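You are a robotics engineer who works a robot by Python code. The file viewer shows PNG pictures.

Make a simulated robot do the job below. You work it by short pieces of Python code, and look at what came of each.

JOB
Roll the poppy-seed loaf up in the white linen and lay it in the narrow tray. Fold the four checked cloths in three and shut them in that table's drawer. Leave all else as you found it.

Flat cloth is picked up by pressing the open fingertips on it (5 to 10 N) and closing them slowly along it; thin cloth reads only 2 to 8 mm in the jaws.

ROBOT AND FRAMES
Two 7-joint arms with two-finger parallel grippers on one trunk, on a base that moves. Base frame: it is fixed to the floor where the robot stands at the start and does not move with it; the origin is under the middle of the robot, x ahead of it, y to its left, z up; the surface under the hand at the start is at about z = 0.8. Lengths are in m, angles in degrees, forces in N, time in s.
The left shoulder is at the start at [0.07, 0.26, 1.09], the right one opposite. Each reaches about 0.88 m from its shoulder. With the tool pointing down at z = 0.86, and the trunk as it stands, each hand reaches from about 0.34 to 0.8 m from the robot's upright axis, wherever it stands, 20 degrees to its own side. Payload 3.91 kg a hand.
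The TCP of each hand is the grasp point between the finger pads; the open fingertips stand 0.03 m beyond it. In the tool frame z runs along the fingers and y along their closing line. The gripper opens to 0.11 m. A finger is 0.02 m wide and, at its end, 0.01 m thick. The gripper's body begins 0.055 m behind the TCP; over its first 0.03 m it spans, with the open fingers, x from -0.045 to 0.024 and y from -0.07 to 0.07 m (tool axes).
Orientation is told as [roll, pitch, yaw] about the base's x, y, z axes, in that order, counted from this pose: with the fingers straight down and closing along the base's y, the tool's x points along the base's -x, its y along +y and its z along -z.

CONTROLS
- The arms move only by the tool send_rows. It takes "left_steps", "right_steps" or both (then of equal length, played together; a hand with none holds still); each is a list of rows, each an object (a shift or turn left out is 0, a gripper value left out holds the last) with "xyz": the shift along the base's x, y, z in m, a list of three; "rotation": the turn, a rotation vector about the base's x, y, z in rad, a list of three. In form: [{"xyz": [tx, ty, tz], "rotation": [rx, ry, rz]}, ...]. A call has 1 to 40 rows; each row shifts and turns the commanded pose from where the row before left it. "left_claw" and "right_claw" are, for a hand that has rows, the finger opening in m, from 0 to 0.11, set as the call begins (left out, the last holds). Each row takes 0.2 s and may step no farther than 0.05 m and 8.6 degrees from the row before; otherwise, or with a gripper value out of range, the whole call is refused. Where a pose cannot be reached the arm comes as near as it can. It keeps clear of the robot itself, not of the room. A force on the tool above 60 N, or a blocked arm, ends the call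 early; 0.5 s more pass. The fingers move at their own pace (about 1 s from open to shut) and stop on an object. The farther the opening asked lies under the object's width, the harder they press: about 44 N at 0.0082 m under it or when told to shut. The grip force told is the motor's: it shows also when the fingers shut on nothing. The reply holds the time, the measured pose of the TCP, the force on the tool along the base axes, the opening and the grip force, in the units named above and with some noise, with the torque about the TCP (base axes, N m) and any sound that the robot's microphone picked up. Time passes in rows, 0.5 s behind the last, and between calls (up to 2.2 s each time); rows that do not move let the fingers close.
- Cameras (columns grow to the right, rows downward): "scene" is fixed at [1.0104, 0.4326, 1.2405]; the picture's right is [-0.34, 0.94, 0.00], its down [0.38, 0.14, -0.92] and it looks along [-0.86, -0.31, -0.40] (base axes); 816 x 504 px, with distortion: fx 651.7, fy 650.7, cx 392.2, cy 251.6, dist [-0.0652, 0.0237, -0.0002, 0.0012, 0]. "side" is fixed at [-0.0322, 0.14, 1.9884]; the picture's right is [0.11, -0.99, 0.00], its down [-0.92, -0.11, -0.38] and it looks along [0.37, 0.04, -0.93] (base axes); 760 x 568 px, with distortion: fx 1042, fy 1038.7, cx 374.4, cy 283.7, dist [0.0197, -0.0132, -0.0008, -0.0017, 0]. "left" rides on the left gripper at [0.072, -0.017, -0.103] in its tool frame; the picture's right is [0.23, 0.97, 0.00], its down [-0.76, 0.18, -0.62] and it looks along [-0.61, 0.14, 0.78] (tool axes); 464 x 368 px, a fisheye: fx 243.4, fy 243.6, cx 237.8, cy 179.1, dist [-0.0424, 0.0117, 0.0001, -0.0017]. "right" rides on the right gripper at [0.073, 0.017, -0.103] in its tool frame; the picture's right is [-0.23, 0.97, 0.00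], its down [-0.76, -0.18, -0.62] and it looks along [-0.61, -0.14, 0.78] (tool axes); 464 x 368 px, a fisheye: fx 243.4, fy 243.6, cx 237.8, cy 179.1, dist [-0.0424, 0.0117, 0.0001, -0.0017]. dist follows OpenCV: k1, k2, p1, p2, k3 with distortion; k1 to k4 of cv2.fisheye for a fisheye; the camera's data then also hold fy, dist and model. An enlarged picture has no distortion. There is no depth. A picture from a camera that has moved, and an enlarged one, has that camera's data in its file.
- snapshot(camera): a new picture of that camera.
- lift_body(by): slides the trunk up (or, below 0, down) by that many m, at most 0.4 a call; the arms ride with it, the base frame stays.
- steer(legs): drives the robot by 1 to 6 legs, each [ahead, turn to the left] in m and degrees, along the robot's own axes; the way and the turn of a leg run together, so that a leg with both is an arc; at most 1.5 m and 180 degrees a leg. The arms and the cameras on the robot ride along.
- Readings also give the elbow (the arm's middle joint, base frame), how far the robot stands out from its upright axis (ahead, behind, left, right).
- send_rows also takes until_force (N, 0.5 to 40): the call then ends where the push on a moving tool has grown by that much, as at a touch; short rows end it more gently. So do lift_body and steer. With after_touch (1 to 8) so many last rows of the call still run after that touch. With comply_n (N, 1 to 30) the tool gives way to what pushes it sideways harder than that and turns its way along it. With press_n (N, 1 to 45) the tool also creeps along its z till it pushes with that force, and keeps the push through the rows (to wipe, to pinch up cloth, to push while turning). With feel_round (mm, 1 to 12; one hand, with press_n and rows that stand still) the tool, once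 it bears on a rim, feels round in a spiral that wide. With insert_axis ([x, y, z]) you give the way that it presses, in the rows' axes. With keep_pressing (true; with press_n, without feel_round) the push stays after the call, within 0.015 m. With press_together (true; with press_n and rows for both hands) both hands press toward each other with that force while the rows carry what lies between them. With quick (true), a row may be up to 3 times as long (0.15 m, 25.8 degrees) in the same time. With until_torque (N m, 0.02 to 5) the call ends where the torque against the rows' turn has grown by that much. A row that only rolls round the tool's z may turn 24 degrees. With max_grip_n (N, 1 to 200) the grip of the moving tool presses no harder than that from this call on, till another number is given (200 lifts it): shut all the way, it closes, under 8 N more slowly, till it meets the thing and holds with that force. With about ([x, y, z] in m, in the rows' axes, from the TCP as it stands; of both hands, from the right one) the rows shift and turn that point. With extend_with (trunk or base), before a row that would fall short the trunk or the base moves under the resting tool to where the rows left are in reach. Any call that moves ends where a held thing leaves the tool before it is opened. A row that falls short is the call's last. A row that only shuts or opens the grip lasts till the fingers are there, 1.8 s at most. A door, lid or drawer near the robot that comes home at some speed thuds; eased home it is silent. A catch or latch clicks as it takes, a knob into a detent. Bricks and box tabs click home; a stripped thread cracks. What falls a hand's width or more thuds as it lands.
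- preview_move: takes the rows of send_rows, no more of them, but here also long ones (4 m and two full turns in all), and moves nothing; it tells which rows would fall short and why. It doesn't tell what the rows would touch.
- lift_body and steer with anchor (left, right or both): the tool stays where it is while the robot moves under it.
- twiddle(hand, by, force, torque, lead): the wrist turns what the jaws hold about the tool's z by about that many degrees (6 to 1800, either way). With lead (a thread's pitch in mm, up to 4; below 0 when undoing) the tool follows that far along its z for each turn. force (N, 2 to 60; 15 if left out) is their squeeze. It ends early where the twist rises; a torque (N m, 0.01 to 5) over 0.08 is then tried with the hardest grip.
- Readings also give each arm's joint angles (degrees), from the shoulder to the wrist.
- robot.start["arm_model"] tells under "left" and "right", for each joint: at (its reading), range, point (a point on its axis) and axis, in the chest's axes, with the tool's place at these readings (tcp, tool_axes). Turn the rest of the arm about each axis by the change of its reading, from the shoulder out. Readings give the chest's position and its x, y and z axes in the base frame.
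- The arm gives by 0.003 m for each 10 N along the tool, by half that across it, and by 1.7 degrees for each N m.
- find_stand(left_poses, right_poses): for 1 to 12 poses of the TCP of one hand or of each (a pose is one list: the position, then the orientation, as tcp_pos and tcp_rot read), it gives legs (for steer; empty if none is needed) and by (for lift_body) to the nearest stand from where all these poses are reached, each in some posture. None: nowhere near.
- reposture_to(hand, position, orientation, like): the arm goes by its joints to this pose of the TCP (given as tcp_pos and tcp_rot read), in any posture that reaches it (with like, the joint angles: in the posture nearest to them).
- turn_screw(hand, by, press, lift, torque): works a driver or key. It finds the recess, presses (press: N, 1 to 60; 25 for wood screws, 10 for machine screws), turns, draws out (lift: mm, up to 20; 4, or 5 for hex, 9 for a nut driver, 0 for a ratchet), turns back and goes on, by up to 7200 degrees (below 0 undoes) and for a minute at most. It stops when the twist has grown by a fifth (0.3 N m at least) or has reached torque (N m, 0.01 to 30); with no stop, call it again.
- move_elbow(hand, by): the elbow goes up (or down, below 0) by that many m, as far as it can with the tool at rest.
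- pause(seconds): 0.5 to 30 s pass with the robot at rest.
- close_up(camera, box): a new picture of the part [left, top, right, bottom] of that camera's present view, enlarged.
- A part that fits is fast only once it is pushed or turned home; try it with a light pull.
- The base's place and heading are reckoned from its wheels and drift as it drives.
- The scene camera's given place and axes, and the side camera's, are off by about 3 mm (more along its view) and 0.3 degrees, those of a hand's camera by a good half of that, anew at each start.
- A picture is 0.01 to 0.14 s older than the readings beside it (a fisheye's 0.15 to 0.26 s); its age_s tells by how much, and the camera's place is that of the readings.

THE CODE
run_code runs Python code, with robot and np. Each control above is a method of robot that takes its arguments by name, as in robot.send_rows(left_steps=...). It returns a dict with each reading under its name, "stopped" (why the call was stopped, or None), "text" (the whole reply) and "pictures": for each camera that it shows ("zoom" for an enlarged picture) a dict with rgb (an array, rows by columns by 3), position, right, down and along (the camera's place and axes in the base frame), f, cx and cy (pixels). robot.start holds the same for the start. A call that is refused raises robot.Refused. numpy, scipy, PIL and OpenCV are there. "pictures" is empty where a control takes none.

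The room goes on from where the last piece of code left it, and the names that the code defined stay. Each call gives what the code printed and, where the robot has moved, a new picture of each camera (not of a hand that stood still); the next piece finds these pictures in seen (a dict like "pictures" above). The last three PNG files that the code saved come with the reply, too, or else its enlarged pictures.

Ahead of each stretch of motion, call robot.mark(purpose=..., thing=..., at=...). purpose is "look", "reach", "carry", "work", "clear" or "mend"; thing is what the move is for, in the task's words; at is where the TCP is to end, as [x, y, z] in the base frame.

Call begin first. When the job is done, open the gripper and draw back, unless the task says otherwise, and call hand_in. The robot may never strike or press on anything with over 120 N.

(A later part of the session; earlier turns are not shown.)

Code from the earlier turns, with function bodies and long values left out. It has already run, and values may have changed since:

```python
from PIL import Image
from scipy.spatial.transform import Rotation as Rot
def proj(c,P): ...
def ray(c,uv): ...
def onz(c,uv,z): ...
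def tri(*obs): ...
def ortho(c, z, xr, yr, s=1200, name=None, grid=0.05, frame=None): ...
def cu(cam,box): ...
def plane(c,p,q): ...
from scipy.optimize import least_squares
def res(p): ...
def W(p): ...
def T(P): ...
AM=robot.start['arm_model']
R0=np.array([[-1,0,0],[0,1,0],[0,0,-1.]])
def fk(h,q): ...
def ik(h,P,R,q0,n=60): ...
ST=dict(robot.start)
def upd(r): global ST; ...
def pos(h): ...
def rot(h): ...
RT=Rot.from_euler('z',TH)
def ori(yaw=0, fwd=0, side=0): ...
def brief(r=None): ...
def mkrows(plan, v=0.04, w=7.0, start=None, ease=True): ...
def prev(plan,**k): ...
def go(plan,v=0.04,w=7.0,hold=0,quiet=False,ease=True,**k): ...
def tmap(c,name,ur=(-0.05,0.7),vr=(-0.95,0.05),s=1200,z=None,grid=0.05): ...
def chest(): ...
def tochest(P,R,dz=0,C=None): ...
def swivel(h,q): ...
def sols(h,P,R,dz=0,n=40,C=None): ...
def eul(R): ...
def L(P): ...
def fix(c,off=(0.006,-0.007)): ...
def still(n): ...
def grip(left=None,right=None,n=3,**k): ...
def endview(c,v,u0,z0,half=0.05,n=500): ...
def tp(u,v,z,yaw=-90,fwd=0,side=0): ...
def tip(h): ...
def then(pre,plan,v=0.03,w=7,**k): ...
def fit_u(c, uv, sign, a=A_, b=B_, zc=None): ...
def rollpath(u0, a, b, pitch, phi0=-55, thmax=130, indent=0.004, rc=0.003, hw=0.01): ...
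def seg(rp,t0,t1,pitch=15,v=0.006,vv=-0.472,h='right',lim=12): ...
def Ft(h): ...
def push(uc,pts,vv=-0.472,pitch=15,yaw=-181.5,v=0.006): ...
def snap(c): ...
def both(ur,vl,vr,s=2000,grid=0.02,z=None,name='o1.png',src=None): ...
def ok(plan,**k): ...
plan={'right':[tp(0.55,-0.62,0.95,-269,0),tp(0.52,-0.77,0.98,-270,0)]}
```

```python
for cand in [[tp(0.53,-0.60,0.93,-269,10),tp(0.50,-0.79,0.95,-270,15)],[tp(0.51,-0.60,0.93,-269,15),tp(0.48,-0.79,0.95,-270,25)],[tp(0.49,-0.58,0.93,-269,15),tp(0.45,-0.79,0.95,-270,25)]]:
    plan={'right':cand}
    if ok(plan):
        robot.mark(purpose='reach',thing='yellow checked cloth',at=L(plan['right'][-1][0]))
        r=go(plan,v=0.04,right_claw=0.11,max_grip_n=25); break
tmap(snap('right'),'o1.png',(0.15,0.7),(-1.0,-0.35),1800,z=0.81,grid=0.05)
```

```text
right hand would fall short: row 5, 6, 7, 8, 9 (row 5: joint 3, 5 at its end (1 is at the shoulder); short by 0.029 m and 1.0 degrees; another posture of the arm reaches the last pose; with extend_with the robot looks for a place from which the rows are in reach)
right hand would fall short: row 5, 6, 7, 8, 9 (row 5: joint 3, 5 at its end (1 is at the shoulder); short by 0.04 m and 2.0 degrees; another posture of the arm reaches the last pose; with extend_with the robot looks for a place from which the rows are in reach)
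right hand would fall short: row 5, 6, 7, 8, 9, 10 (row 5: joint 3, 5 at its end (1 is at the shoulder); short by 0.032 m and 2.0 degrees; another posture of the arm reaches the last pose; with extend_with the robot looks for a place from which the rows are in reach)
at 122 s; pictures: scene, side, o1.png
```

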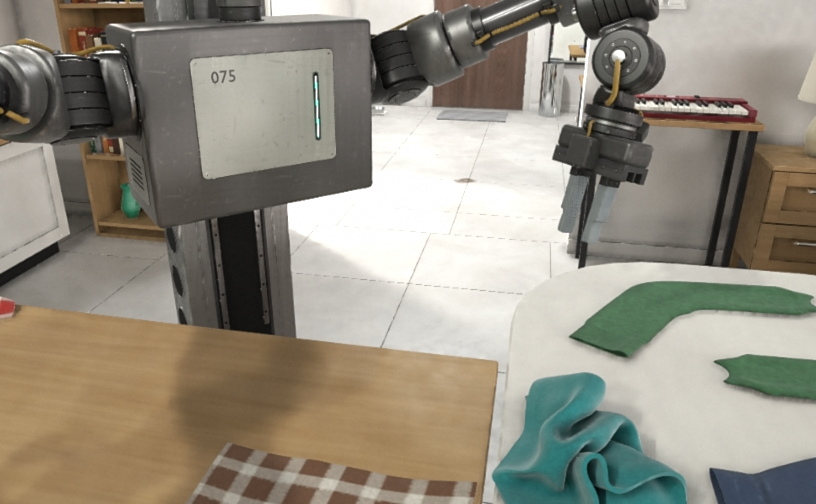

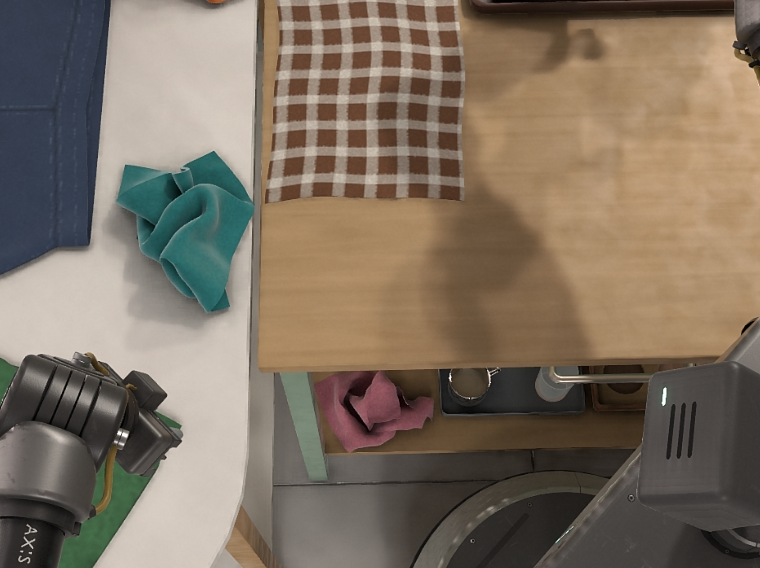

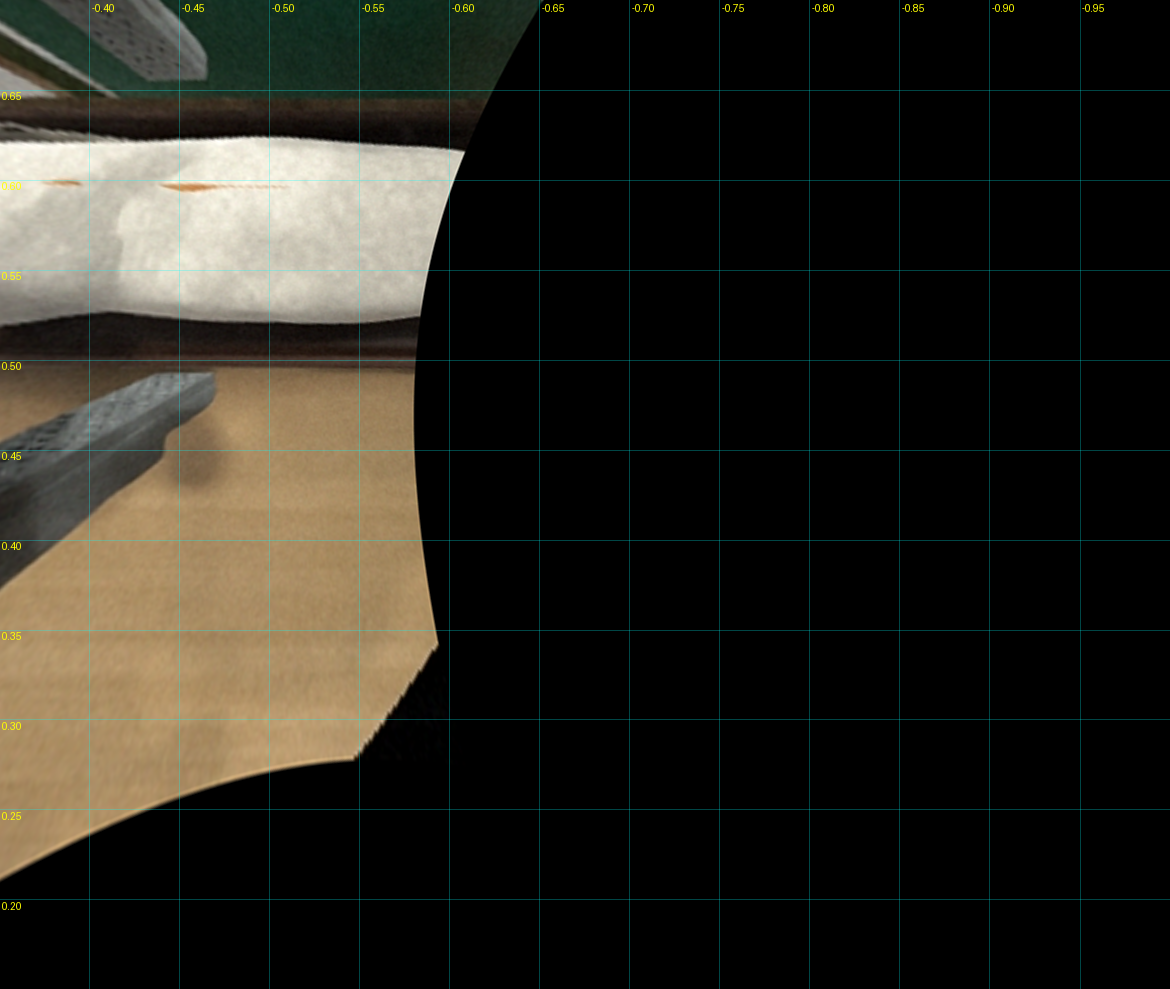

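```python
robot.mark(purpose='reach',thing='yellow checked cloth',at=L(W([0.49,-0.81,0.924])))
r=upd(robot.steer(legs=[[0,-22]])); brief()
tmap(snap('right'),'o1.png',(0.25,0.7),(-1.0,-0.5),2000,z=0.81,grid=0.05)
```

```text
t=123.6 stopped=None
 left: T[ 0.0852 -0.0227  0.9587] rot[-0.3, -14.9, -60.0] F[-0.1, -0.6, 0.7] open 0.0301 grip 0.1 q[123.5, 41.7, -117.6, 108.2, -63.6, 28.5, 68.2] elb[-0.17   0.125  1.243]
 right: T[ 0.4876 -0.8129  0.9238] rot[0.3, 0.0, 77.9] F[0.2, -0.1, 0.0] open 0.0958 grip 0.1 q[108.9, 37.1, -147.7, 27.7, -82.4, 47.5, 28.9] elb[ 0.246 -0.748  1.166]
 base T[-0.2838 -0.4536] hd 22.8 chest z 1.0893
at 124 s; pictures: scene, right, left, side, o1.png
```

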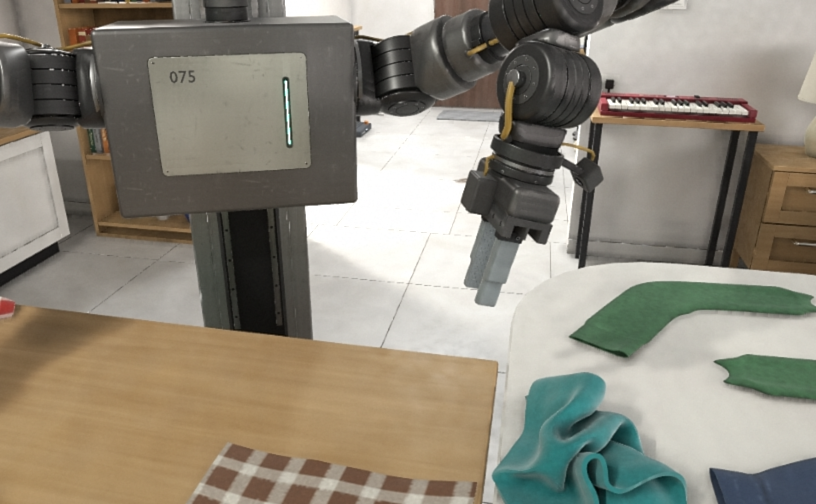

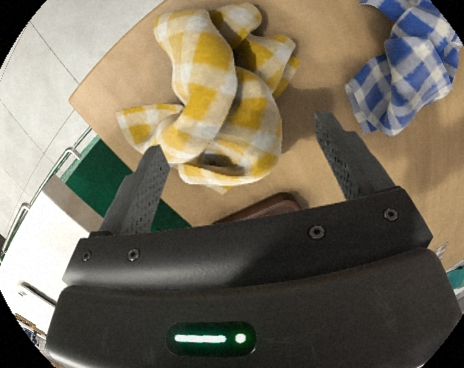

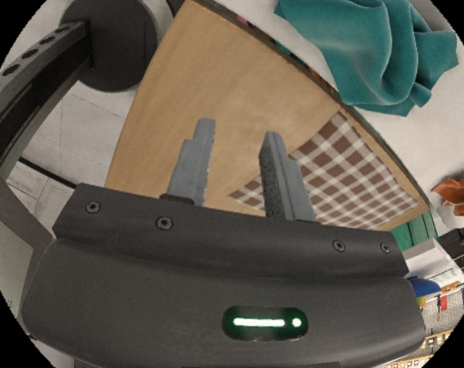

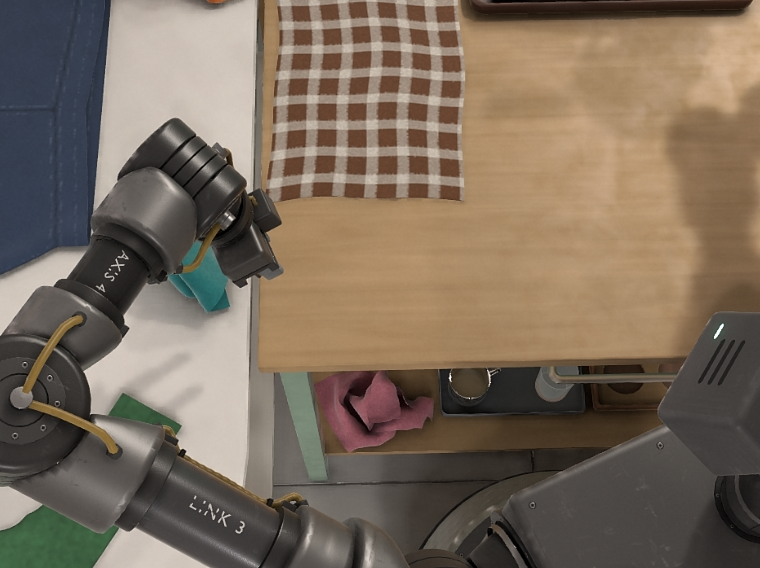

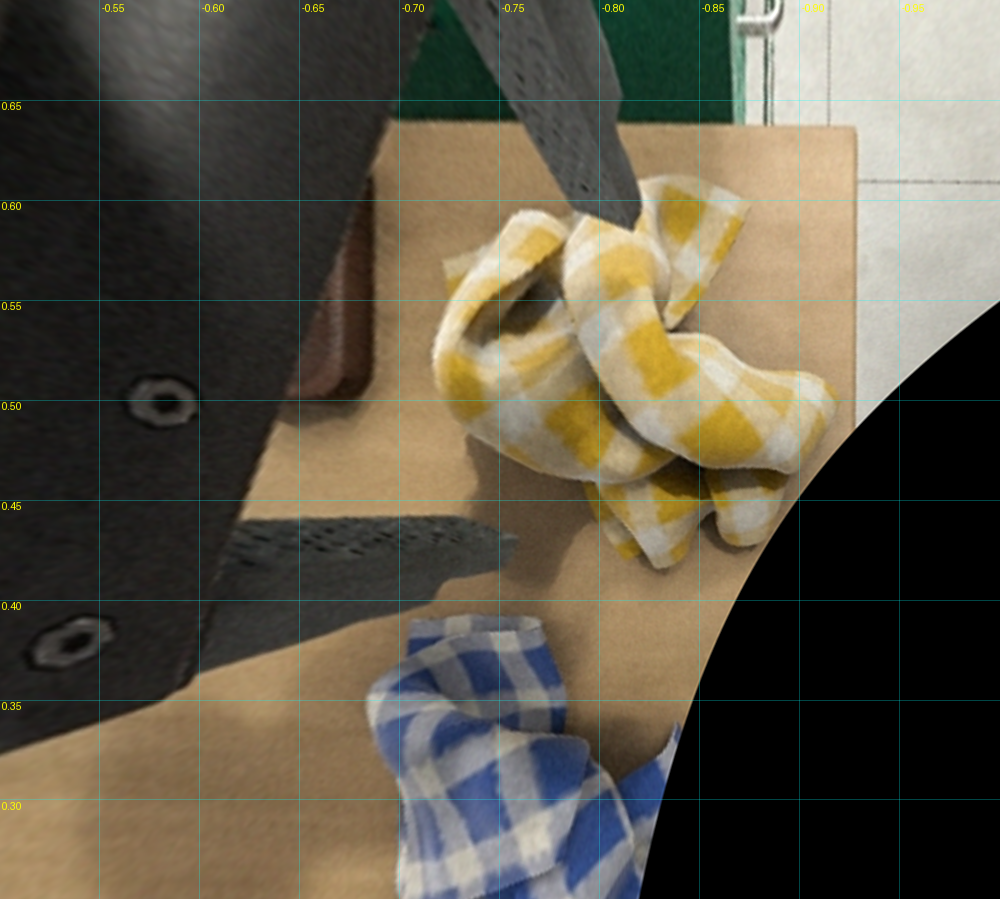

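```python
def big(cam,boxes,name='z.png',scale=1.5):
    zs=[cu(cam,b) for b in boxes]
    im=Image.fromarray(np.hstack([z['rgb'] for z in zs])); im=im.resize((int(im.width*scale),int(im.height*scale)),Image.LANCZOS); im.save(name); return zs
Y1=big('right',[[110,0,310,200]],'z1.png',2)
Y2=big('right',[[215,0,315,100],[150,110,250,210]],'z2.png')
Y3=big('right',[[105,85,185,165],[150,0,250,100]],'z3.png')
```

```text
at 124 s; pictures: z1.png, z2.png, z3.png
```

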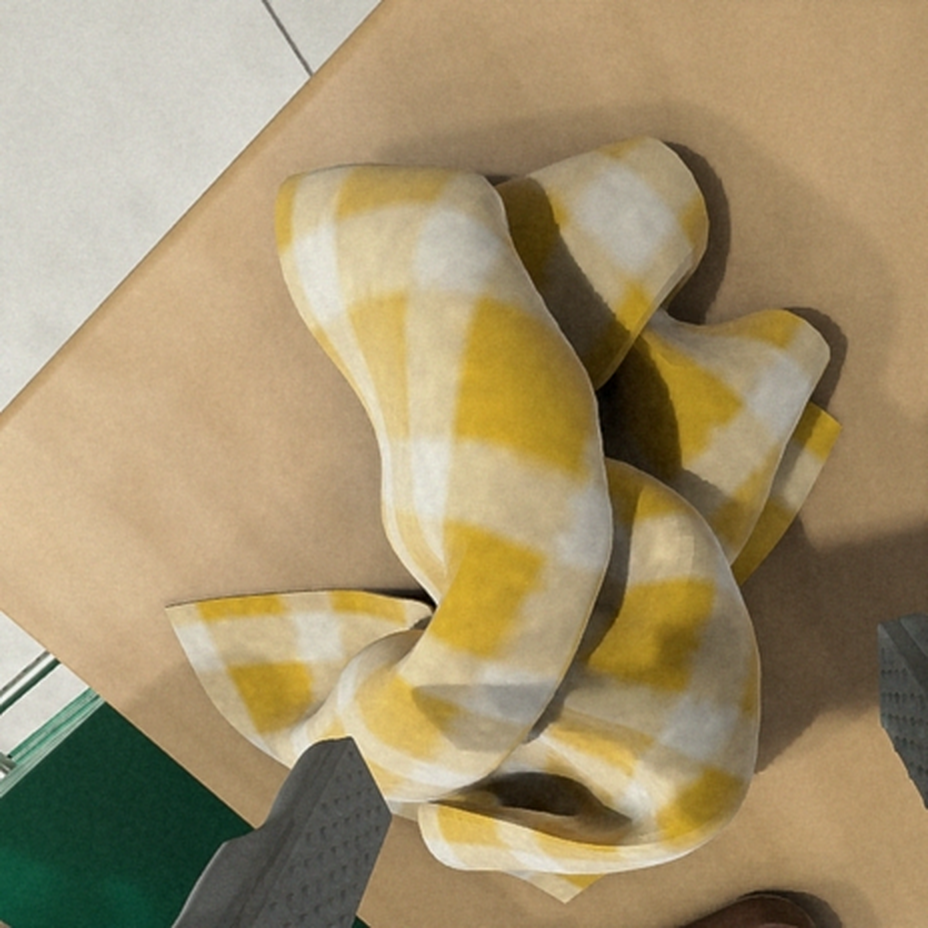

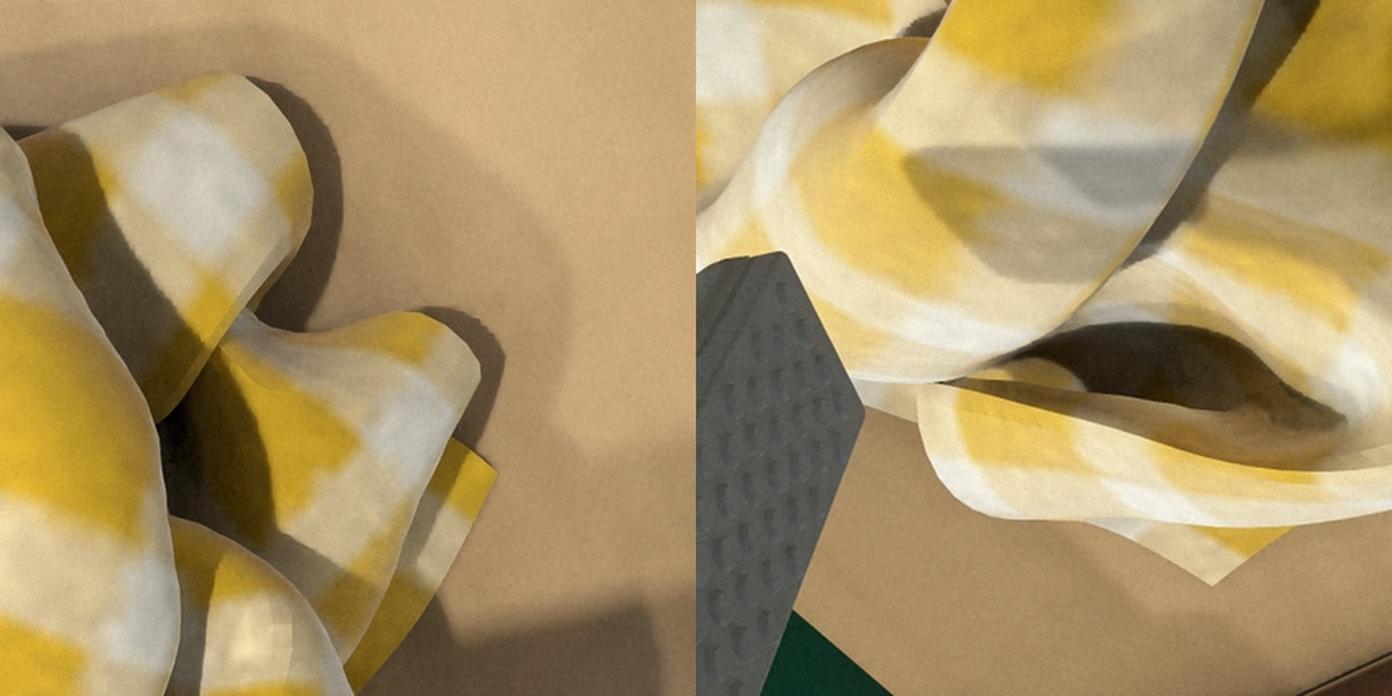

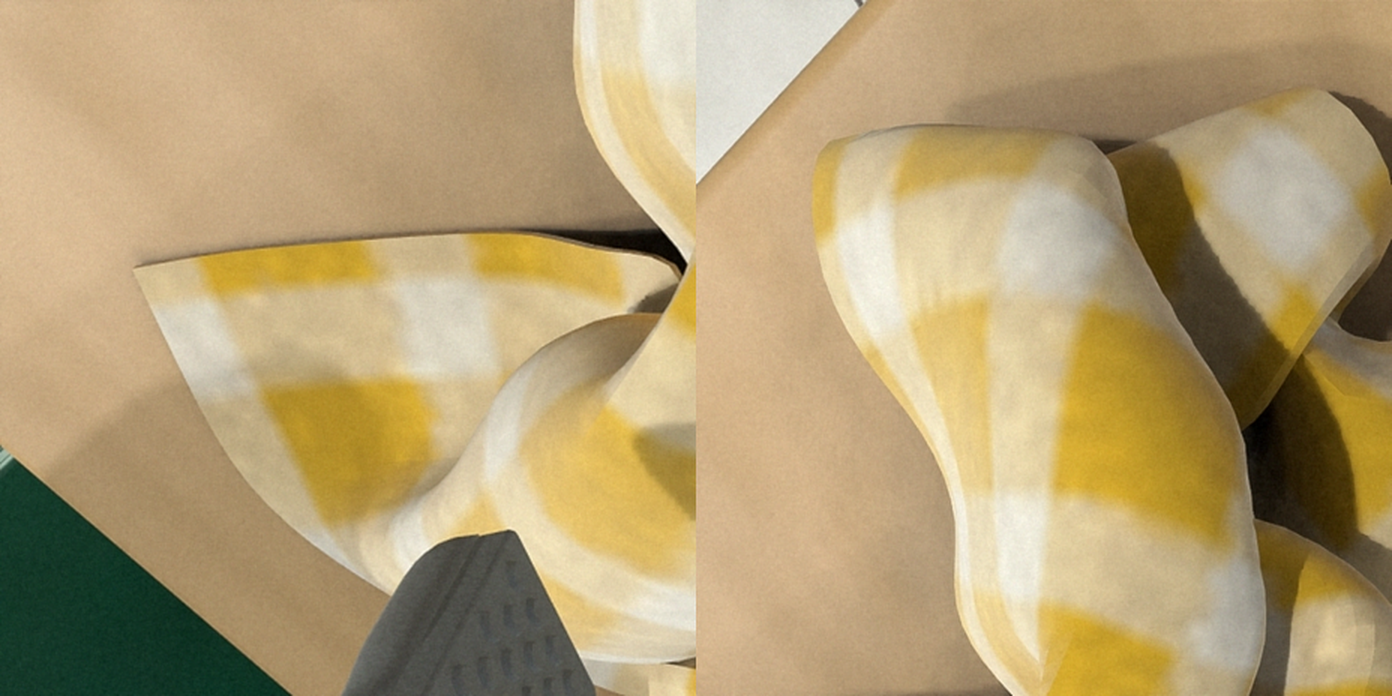

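```python
for n,uv in dict(tip=(135,268),e1=(530,233),e2=(260,485),e2b=(390,590),b1=(500,385),b2=(420,495),sq=(340,440)).items(): print(n,T(onz(Y3[0],np.array(uv)/1.5,0.802)))
def oriL(yaw,lean):
    # yaw about the vertical, then fingers lean by `lean` toward the camera's side (closing line stays level)
    return RT*Rot.from_euler('z',yaw,degrees=True)*Rot.from_euler('y',lean,degrees=True)
def tpR(p,R): return (W(p)-0.03*(R.as_matrix()@R0)[:,2],R)
print((RT.inv()*oriL(195,30)).as_matrix()@R0)
for yaw in(195,185):
  for ln in (25,32,40):
    plan={'right':[tpR([0.53,-0.83,0.90],oriL(130,ln*.6)),tpR([0.575,-0.858,0.86],oriL(yaw,ln)),tpR([0.592,-0.858,0.803],oriL(yaw,ln))]}
    print(yaw,ln,end=' '); ok(plan)
```

```text
tip [ 0.6033 -0.8747  0.802 ]
e1 [ 0.5521 -0.8468  0.802 ]
e2 [ 0.6167 -0.8413  0.802 ]
e2b [ 0.6145 -0.8164  0.802 ]
b1 [ 0.5727 -0.8325  0.802 ]
b2 [ 0.597  -0.8261  0.802 ]
sq [ 0.6    -0.8397  0.802 ]
[[ 0.8365  0.2588  0.483 ]
 [ 0.2241 -0.9659  0.1294]
 [ 0.5     0.     -0.866 ]]
195 25 right hand would fall short: row 4 (row 4: joint 3, 5 at its end (1 is at the shoulder); short by 0.005 m and 6.0 degrees; another posture of the arm reaches the last pose; with extend_with the robot looks for a place from which the rows are in reach)
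195 32 every row is in reach
195 40 every row is in reach
185 25 every row is in reach
185 32 every row is in reach
185 40 every row is in reach
at 124 s; pictures: scene, side
```

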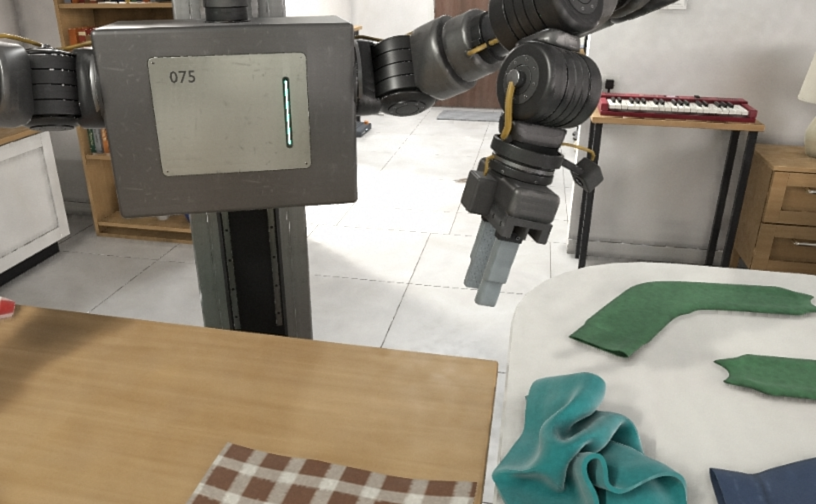

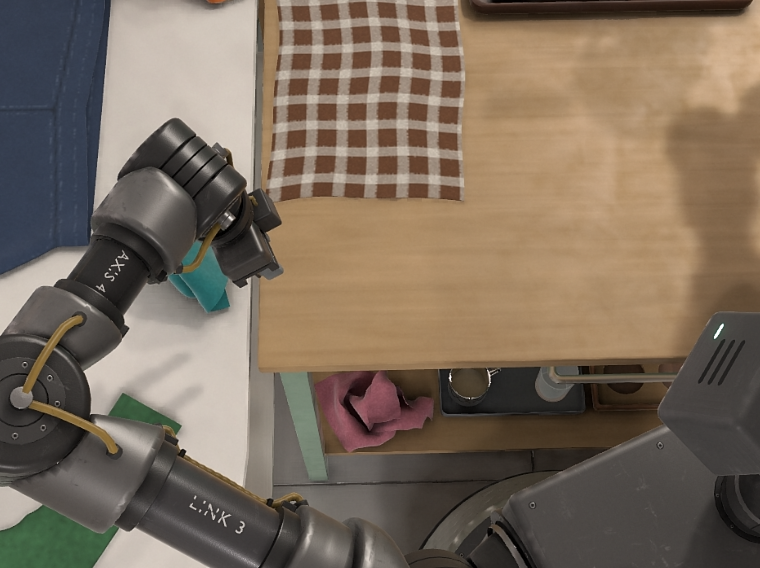

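```python
Rg=oriL(188,26)
plan={'right':[tpR([0.54,-0.835,0.90],oriL(130,17)),tpR([0.592,-0.855,0.865],oriL(180,26)),tpR([0.606,-0.856,0.832],Rg)]}
p2={'right':plan['right']+[tpR([0.608,-0.856,0.802],Rg)]}
if ok(p2):
    robot.mark(purpose='reach',thing='yellow checked cloth',at=L(p2['right'][-1][0]))
    r=go(plan,v=0.03,right_claw=0.044)
    z=big('right',[[150,40,330,220]],'z1.png',1.5)[0]
    tmap(z,'o1.png',(0.52,0.66),(-0.93,-0.78),5000,grid=0.01)
```

```text
every row is in reach
t=125.1 stopped=None
 left: T[ 0.0851 -0.0223  0.9585] rot[-0.3, -14.9, -59.9] F[-0.1, -0.6, 0.8] open 0.0301 grip 0.0 q[123.4, 41.7, -117.6, 108.2, -63.5, 28.4, 68.2] elb[-0.17   0.125  1.244]
 right: T[ 0.4979 -0.8143  0.927 ] rot[-1.7, 4.5, 94.3] F[0.2, -0.4, 0.2] open 0.0748 grip 0.0 q[107.2, 34.7, -147.6, 23.9, -82.9, 44.2, 11.8] elb[ 0.25  -0.733  1.16 ]
 base T[-0.2838 -0.4536] hd 22.8 chest z 1.09
  >> right hand out of reach, approached as far as the arm can: row 4 (row 4: joint 3, 5 at its end (1 is at the shoulder); short by 0.007 m and 6.0 degrees) | right joints allow a turn about the tool's z of: [160.0, -190.0]
at 125 s; pictures: scene, right, side, z1.png, o1.png
```

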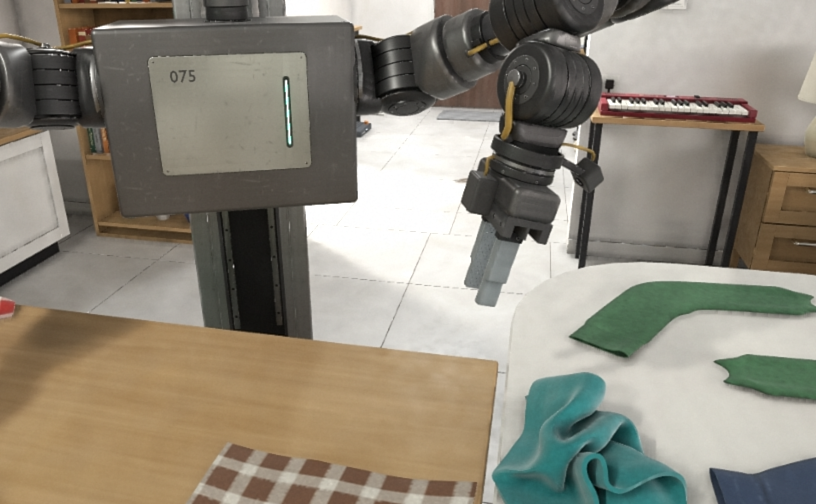

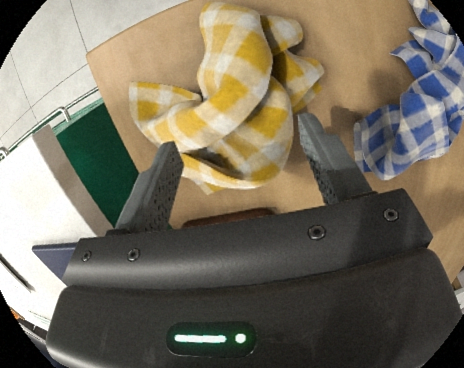

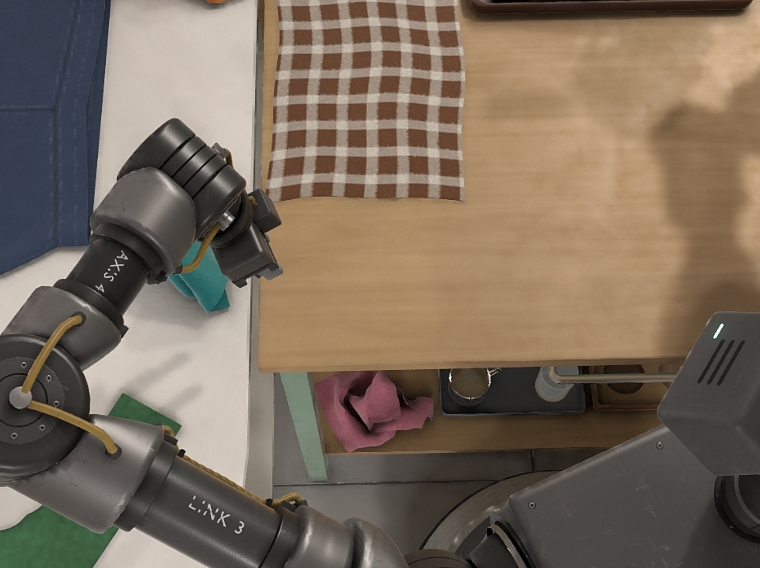

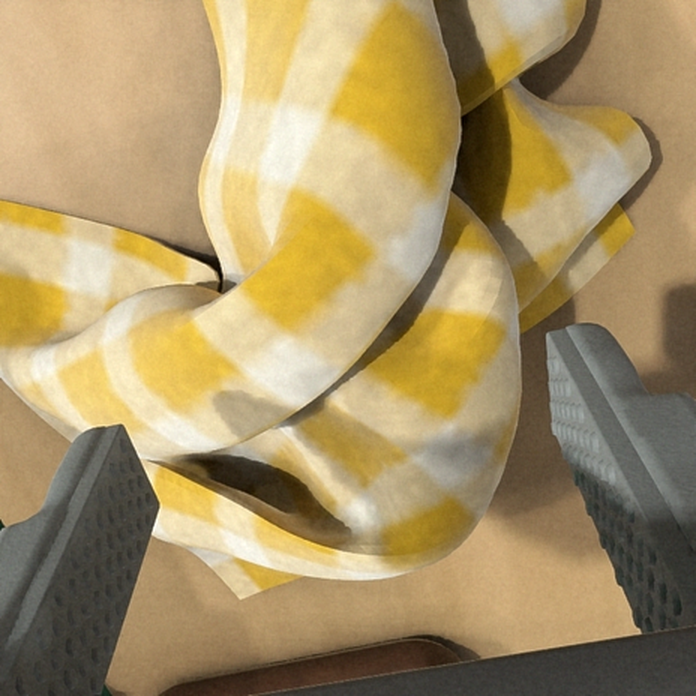

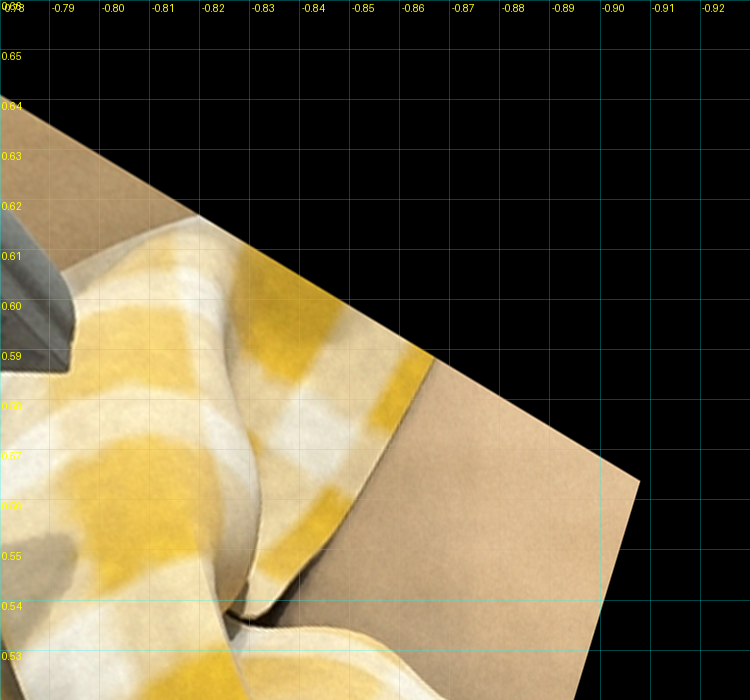

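```python
def run(plan,v=0.03,w=7,pre=0,hold=0,ease=True,quiet=False,mark=None,**k):
    rows=mkrows(plan,v,w,ease=ease)
    for h in rows: rows[h]=still(pre)+rows[h]+still(hold)
    N=len(next(iter(rows.values())))
    t=robot.preview_move(**{h:x[:40] for h,x in rows.items()})['text']
    if 'short' in t: print('NOT RUN',N,t); return None
    if mark: robot.mark(purpose=mark[0],thing=mark[1],at=L(plan[mark[2] if len(mark)>2 else next(iter(plan))][-1][0]))
    for i in range(0,N,40):
        r=upd(robot.send_rows(**{h:x[i:i+40] for h,x in rows.items()},**k))
        if r['stopped'] or 'out of reach' in r['text']: break
    extra=[l for l in r['text'].split('\n') if not any(l.startswith(a) for a in('t:','left_','right_','trunk','robot x','stands','chest','left joints','right joints'))]
    if not quiet:
        for h in plan: print(f" t={ST['t']} {h}: tip{tip(h)} F{Ft(h)} open {ST[h+'_opening']} grip {ST[h+'_grasp_force']} q{np.round(ST[h+'_joint angles']).astype(int)}")
    if extra: print('  >>',' | '.join(extra))
    return r
print(tip('right'))
plan={'right':[tpR([0.505,-0.815,0.895],ori(115,20)),tpR([0.575,-0.85,0.872],ori(170,28,2)),tpR([0.606,-0.856,0.832],Rg)]}
r=run(plan,mark=('reach','yellow checked cloth'),right_claw=0.044)
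if r:
    z=big('right',[[150,40,330,220]],'z1.png',1.5)[0]
    tmap(z,'o1.png',(0.52,0.66),(-0.93,-0.78),5000,grid=0.01)
```

```text
[ 0.4987 -0.8167  0.8971]
 t=130.9 right: tip[ 0.6057 -0.8557  0.8327] F[ 0.3 -0.2 -0.1] open 0.0448 grip 0.1 q[  98   47 -129   26  -48   31  -78]
at 131 s; pictures: scene, right, side, z1.png, o1.png
```

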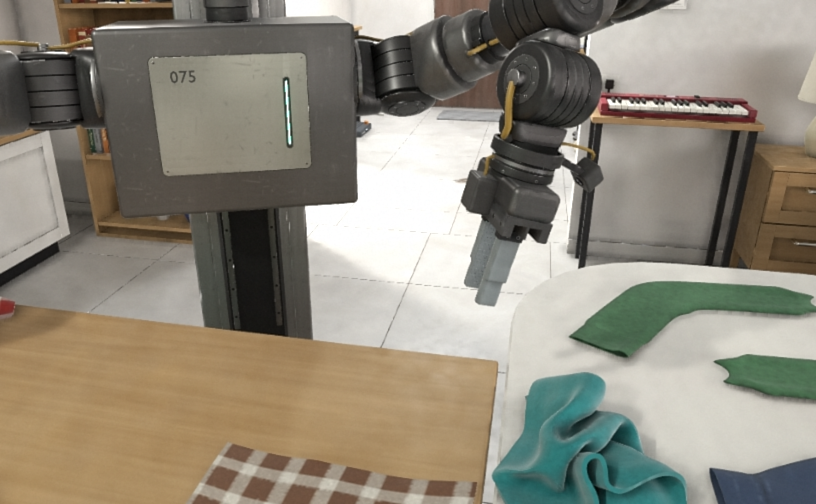

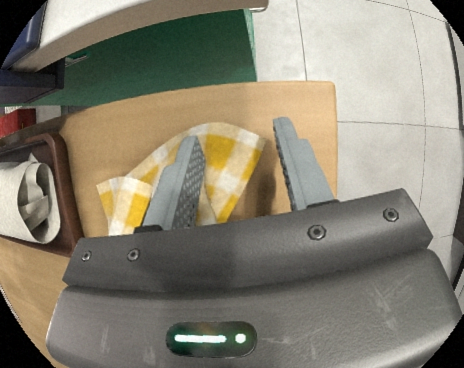

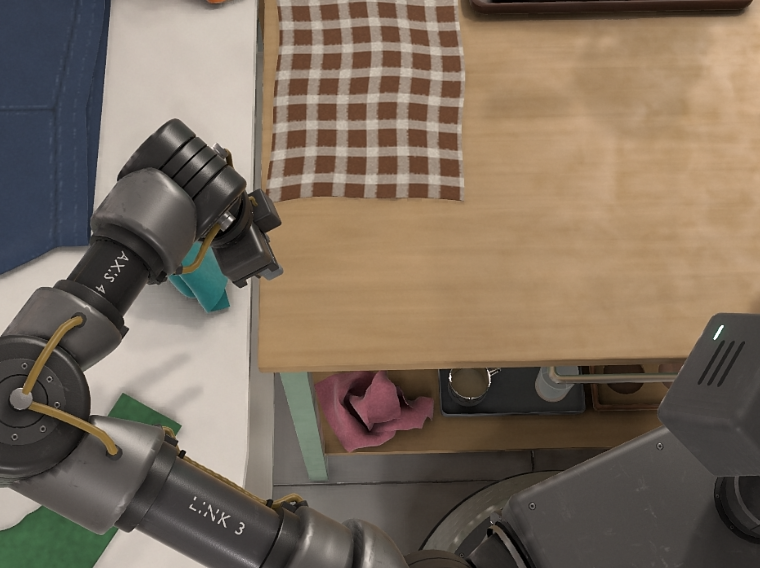

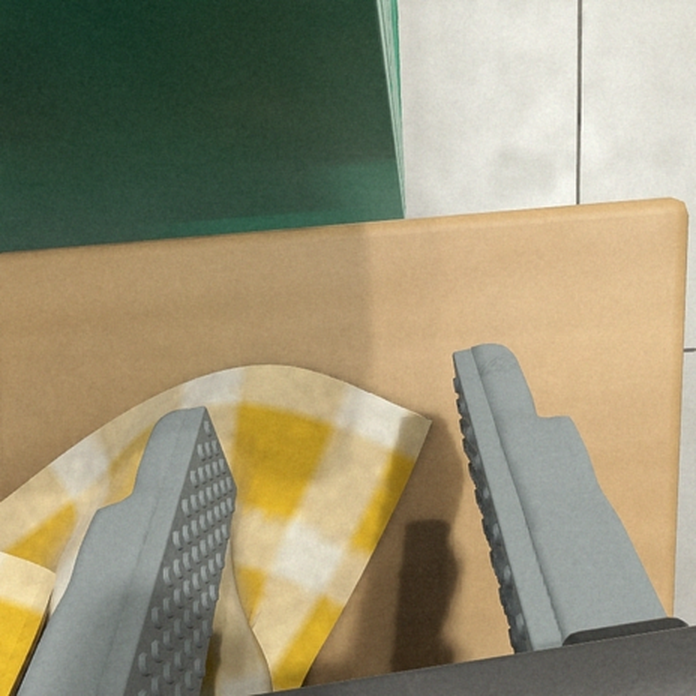

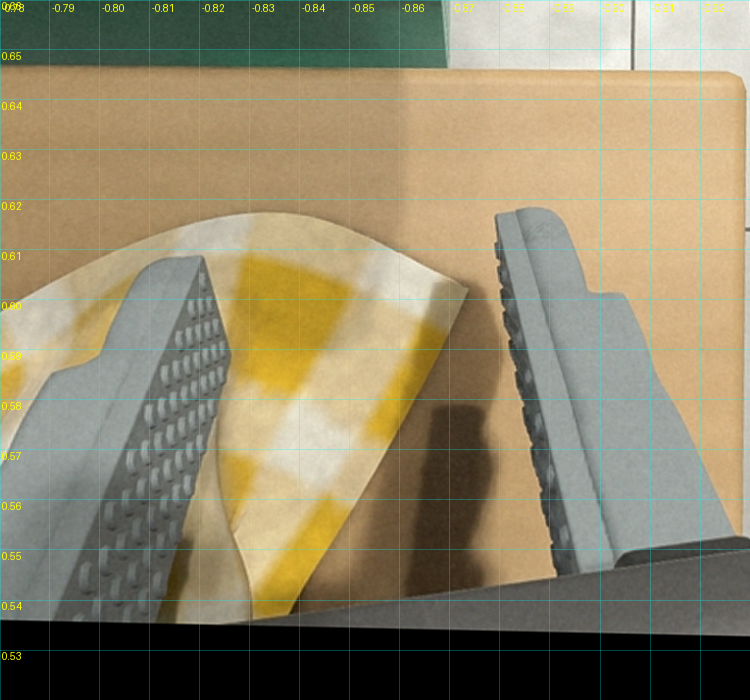

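```python
def pinch(hands,press=6,g=25):
    a={h+'_steps':still(3) for h in hands}
    upd(robot.send_rows(**a,press_n=press)); print('pressed',[(tip(h),Ft(h)) for h in hands])
    a={h+'_steps':still(4) for h in hands}; a.update({h+'_claw':0.0 for h in hands})
    r=upd(robot.send_rows(**a,press_n=press,max_grip_n=g)); print('shut',[(tip(h),Ft(h),ST[h+'_opening'],ST[h+'_grasp_force']) for h in hands],r['stopped'])
run({'right':[tpR([0.605,-0.855,0.809],Rg)]},v=0.012)
pinch(['right'])
r=run({'right':[tpR([0.595,-0.85,0.85],Rg),tpR([0.56,-0.83,0.93],oriL(185,32))]},v=0.03,mark=('carry','yellow checked cloth'))
```

```text
t=131.8 right: tip[ 0.6057 -0.8545  0.8084] F[0.7 0.3 0.1] open 0.0448 grip 0.1 q[  95   47 -128   27  -46   29  -77]
pressed [(array([ 0.6073, -0.8542,  0.8058]), array([ 0.7, -0.8,  3.8]))]
shut [(array([ 0.6084, -0.8536,  0.8055]), array([0.2, 1.2, 5.6]), 0.0023, 26.2)] None
 t=137.8 right: tip[ 0.5598 -0.8309  0.9265] F[ 0.7 -0.2 -0.2] open 0.0022 grip 26.2 q[ 116   64 -117   65  -62    2  -71]
at 138 s; pictures: scene, right, side
```

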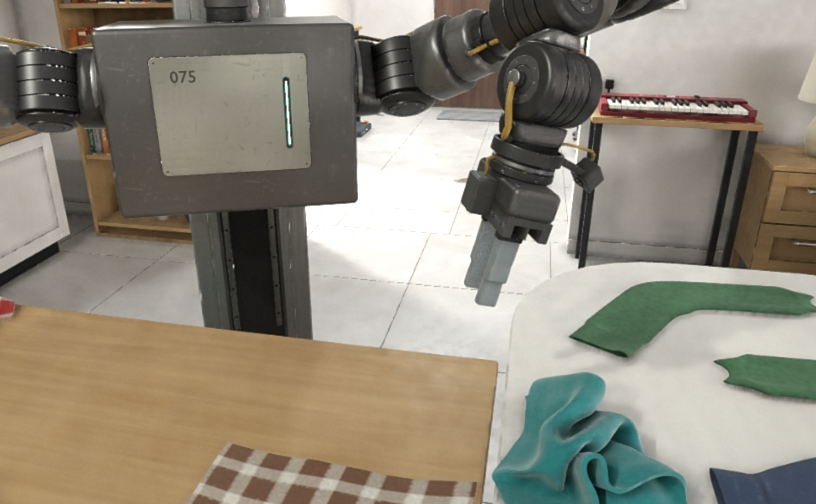

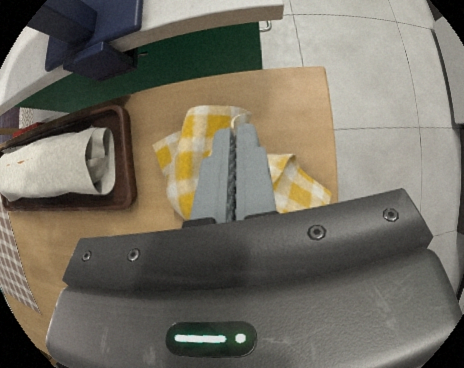

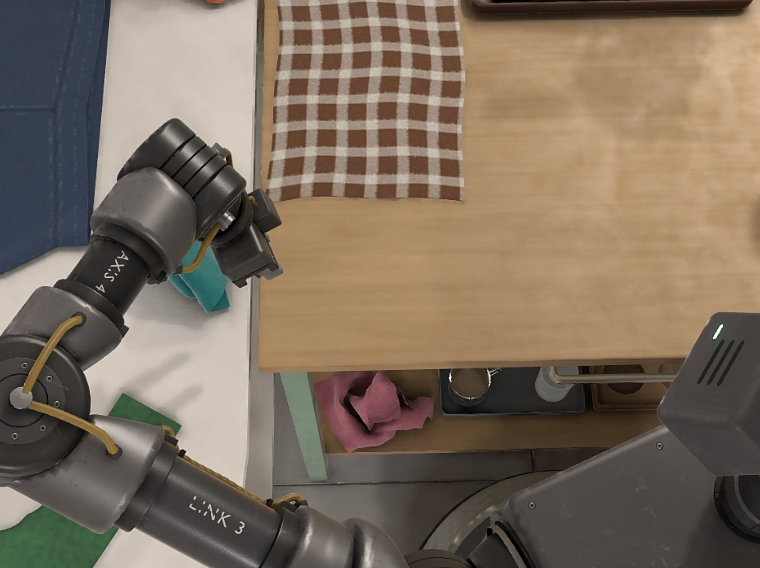

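```python
def Cat(u,v=-0.455,z=1.09,hd=0):
    return W([u,v,z]),(RT*Rot.from_euler('z',hd,degrees=True)).as_matrix()
def reach(h,P,R,C,seeds=None):
    p,Rm=tochest(P,R,0,C); lo,hi=np.array(AM[h]['range'],float).T; best=None
    for s in seeds or [[105,10,-115,100,-65,10,0],[90,20,-120,135,-50,-20,60],[100,0,-135,45,-55,45,-40]]:
        def f(q):
            pp,Rr,_,_=fk(h,q); m=np.maximum(0,np.maximum(lo+12-q,q-hi+12))
            return np.r_[pp-p,0.2*Rot.from_matrix(Rr@Rm.T).as_rotvec(),2e-5*m,1e-6*(q-s)]
        r=least_squares(f,np.array(s,float),bounds=(lo,hi),max_nfev=60,x_scale=50); e=np.linalg.norm(r.fun[:6]); mg=np.min(np.minimum(r.x-lo,hi-r.x))
        if e<1e-3 and (best is None or mg>best[0]): best=(round(mg,1),r.x.round(0))
        if best and best[0]>5: break
    return best
for cz in (1.09,1.17):
  for zt in (0.80,0.70,0.85):
    row=[]
    for d in (0.22,0.25,0.28,0.31,0.34,0.6,0.64,0.67,0.70,0.73):
        P,R=tp(d,-0.455+0.12,zt,-135); b=reach('left',P,R,Cat(0,z=cz)); row.append(f"{d}:{b[0] if b else '-'}")
    print(cz,zt,row)
```

```text
1.09 0.8 ['0.22:-', '0.25:-', '0.28:-', '0.31:0.8', '0.34:5.3', '0.6:15.9', '0.64:13.9', '0.67:15.0', '0.7:0.0', '0.73:-']
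1.09 0.7 ['0.22:-', '0.25:0.1', '0.28:4.1', '0.31:8.4', '0.34:13.5', '0.6:19.2', '0.64:18.0', '0.67:15.5', '0.7:-', '0.73:-']
1.09 0.85 ['0.22:-', '0.25:-', '0.28:-', '0.31:0.0', '0.34:3.9', '0.6:15.3', '0.64:12.9', '0.67:14.4', '0.7:-', '0.73:-']
1.17 0.8 ['0.22:-', '0.25:-', '0.28:2.0', '0.31:6.2', '0.34:11.4', '0.6:17.9', '0.64:18.2', '0.67:15.0', '0.7:-', '0.73:-']
1.17 0.7 ['0.22:7.9', '0.25:11.2', '0.28:15.0', '0.31:18.4', '0.34:20.9', '0.6:22.1', '0.64:19.7', '0.67:0.0', '0.7:-', '0.73:-']
1.17 0.85 ['0.22:-', '0.25:-', '0.28:-', '0.31:2.1', '0.34:7.1', '0.6:16.5', '0.64:14.6', '0.67:15.4', '0.7:-', '0.73:-']
at 138 s; pictures: none, as the robot has not moved
```

```python
plan={'right':[tpR([0.52,-0.80,1.08],oriL(190,42)),tpR([0.44,-0.72,1.25],oriL(205,55)),tpR([0.30,-0.55,1.28],oriL(225,58)),tpR([0.22,-0.44,1.27],oriL(240,58))]}
r=run(plan,v=0.045,mark=('carry','yellow checked cloth'))
if r:
    r=upd(robot.steer(legs=[[0,-22.8],[-0.066,0]],anchor='right')); brief(); print(r['stopped'])
```

```text
t=142.0 right: tip[ 0.2207 -0.4398  1.2701] F[0.6 0.5 0. ] open 0.0022 grip 26.6 q[150  51 -89 121 -63  17 -35]
t=147.6 stopped=None
 left: T[ 0.1572 -0.1975  0.9585] rot[-0.4, -14.9, -82.8] F[-0.4, -0.3, 0.7] open 0.0301 grip 0.0 q[123.2, 41.8, -116.9, 108.1, -64.2, 28.4, 68.0] elb[-0.021  0.037  1.242]
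 right: T[ 0.2075 -0.4617  1.2858] rot[-0.1, 57.6, -112.2] F[0.1, 1.2, 0.0] open 0.0022 grip 26.6 q[133.4, 25.3, -91.2, 91.3, -45.5, 20.6, -56.2] elb[-0.021 -0.849  1.333]
 base T[-0.3478 -0.4526] hd -0.1 chest z 1.0894
None
at 148 s; pictures: scene, right, left, side
```

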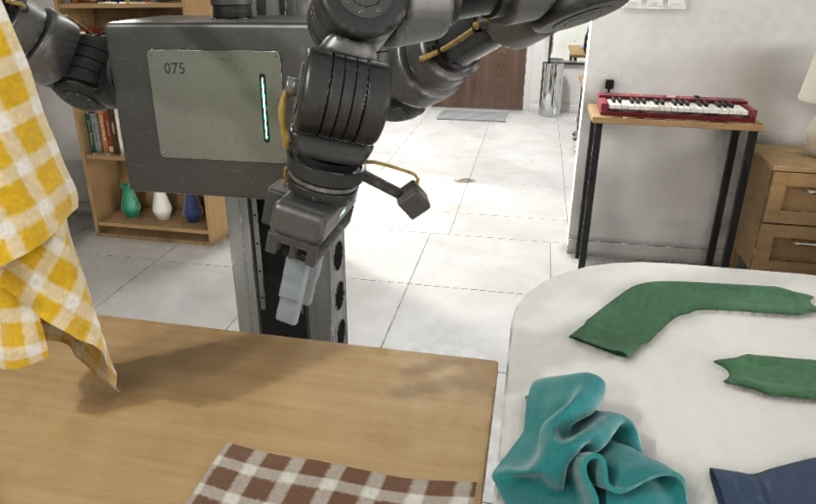

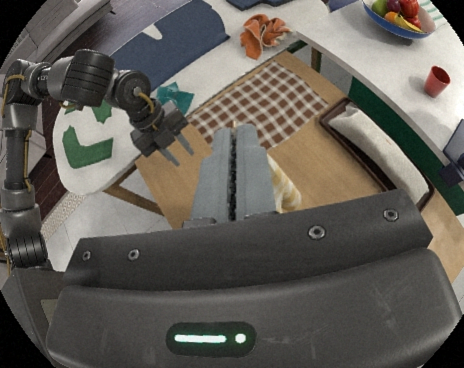

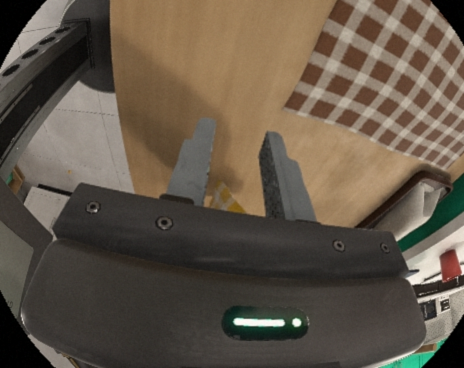

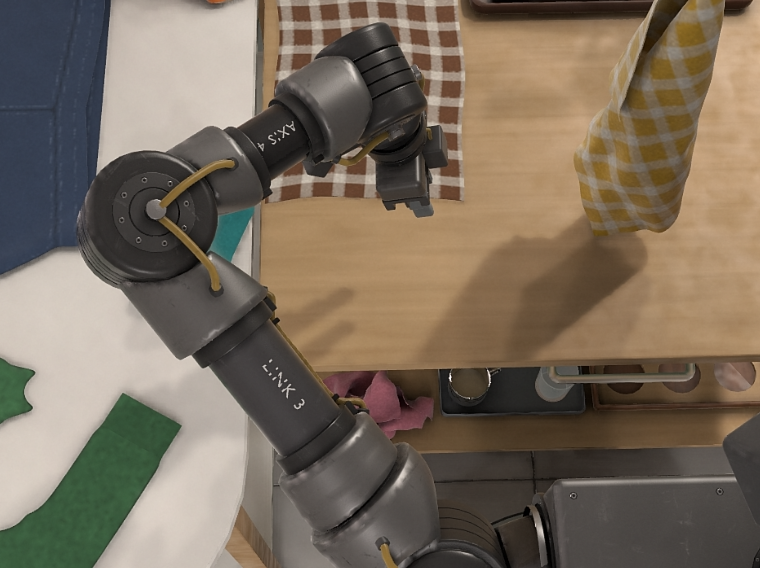

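```python
Za=cu('scene',[0,0,130,400]); Zb=cu('side',[560,0,740,245]); Zc=cu('scene',[0,170,130,400])
print({k:Za[k] for k in('f','cx','cy')})
```

```text
{'f': 796.2, 'cx': 535.2, 'cy': 317.1}
at 148 s; pictures: 173_zoom.png, 174_zoom.png, 175_zoom.png
```

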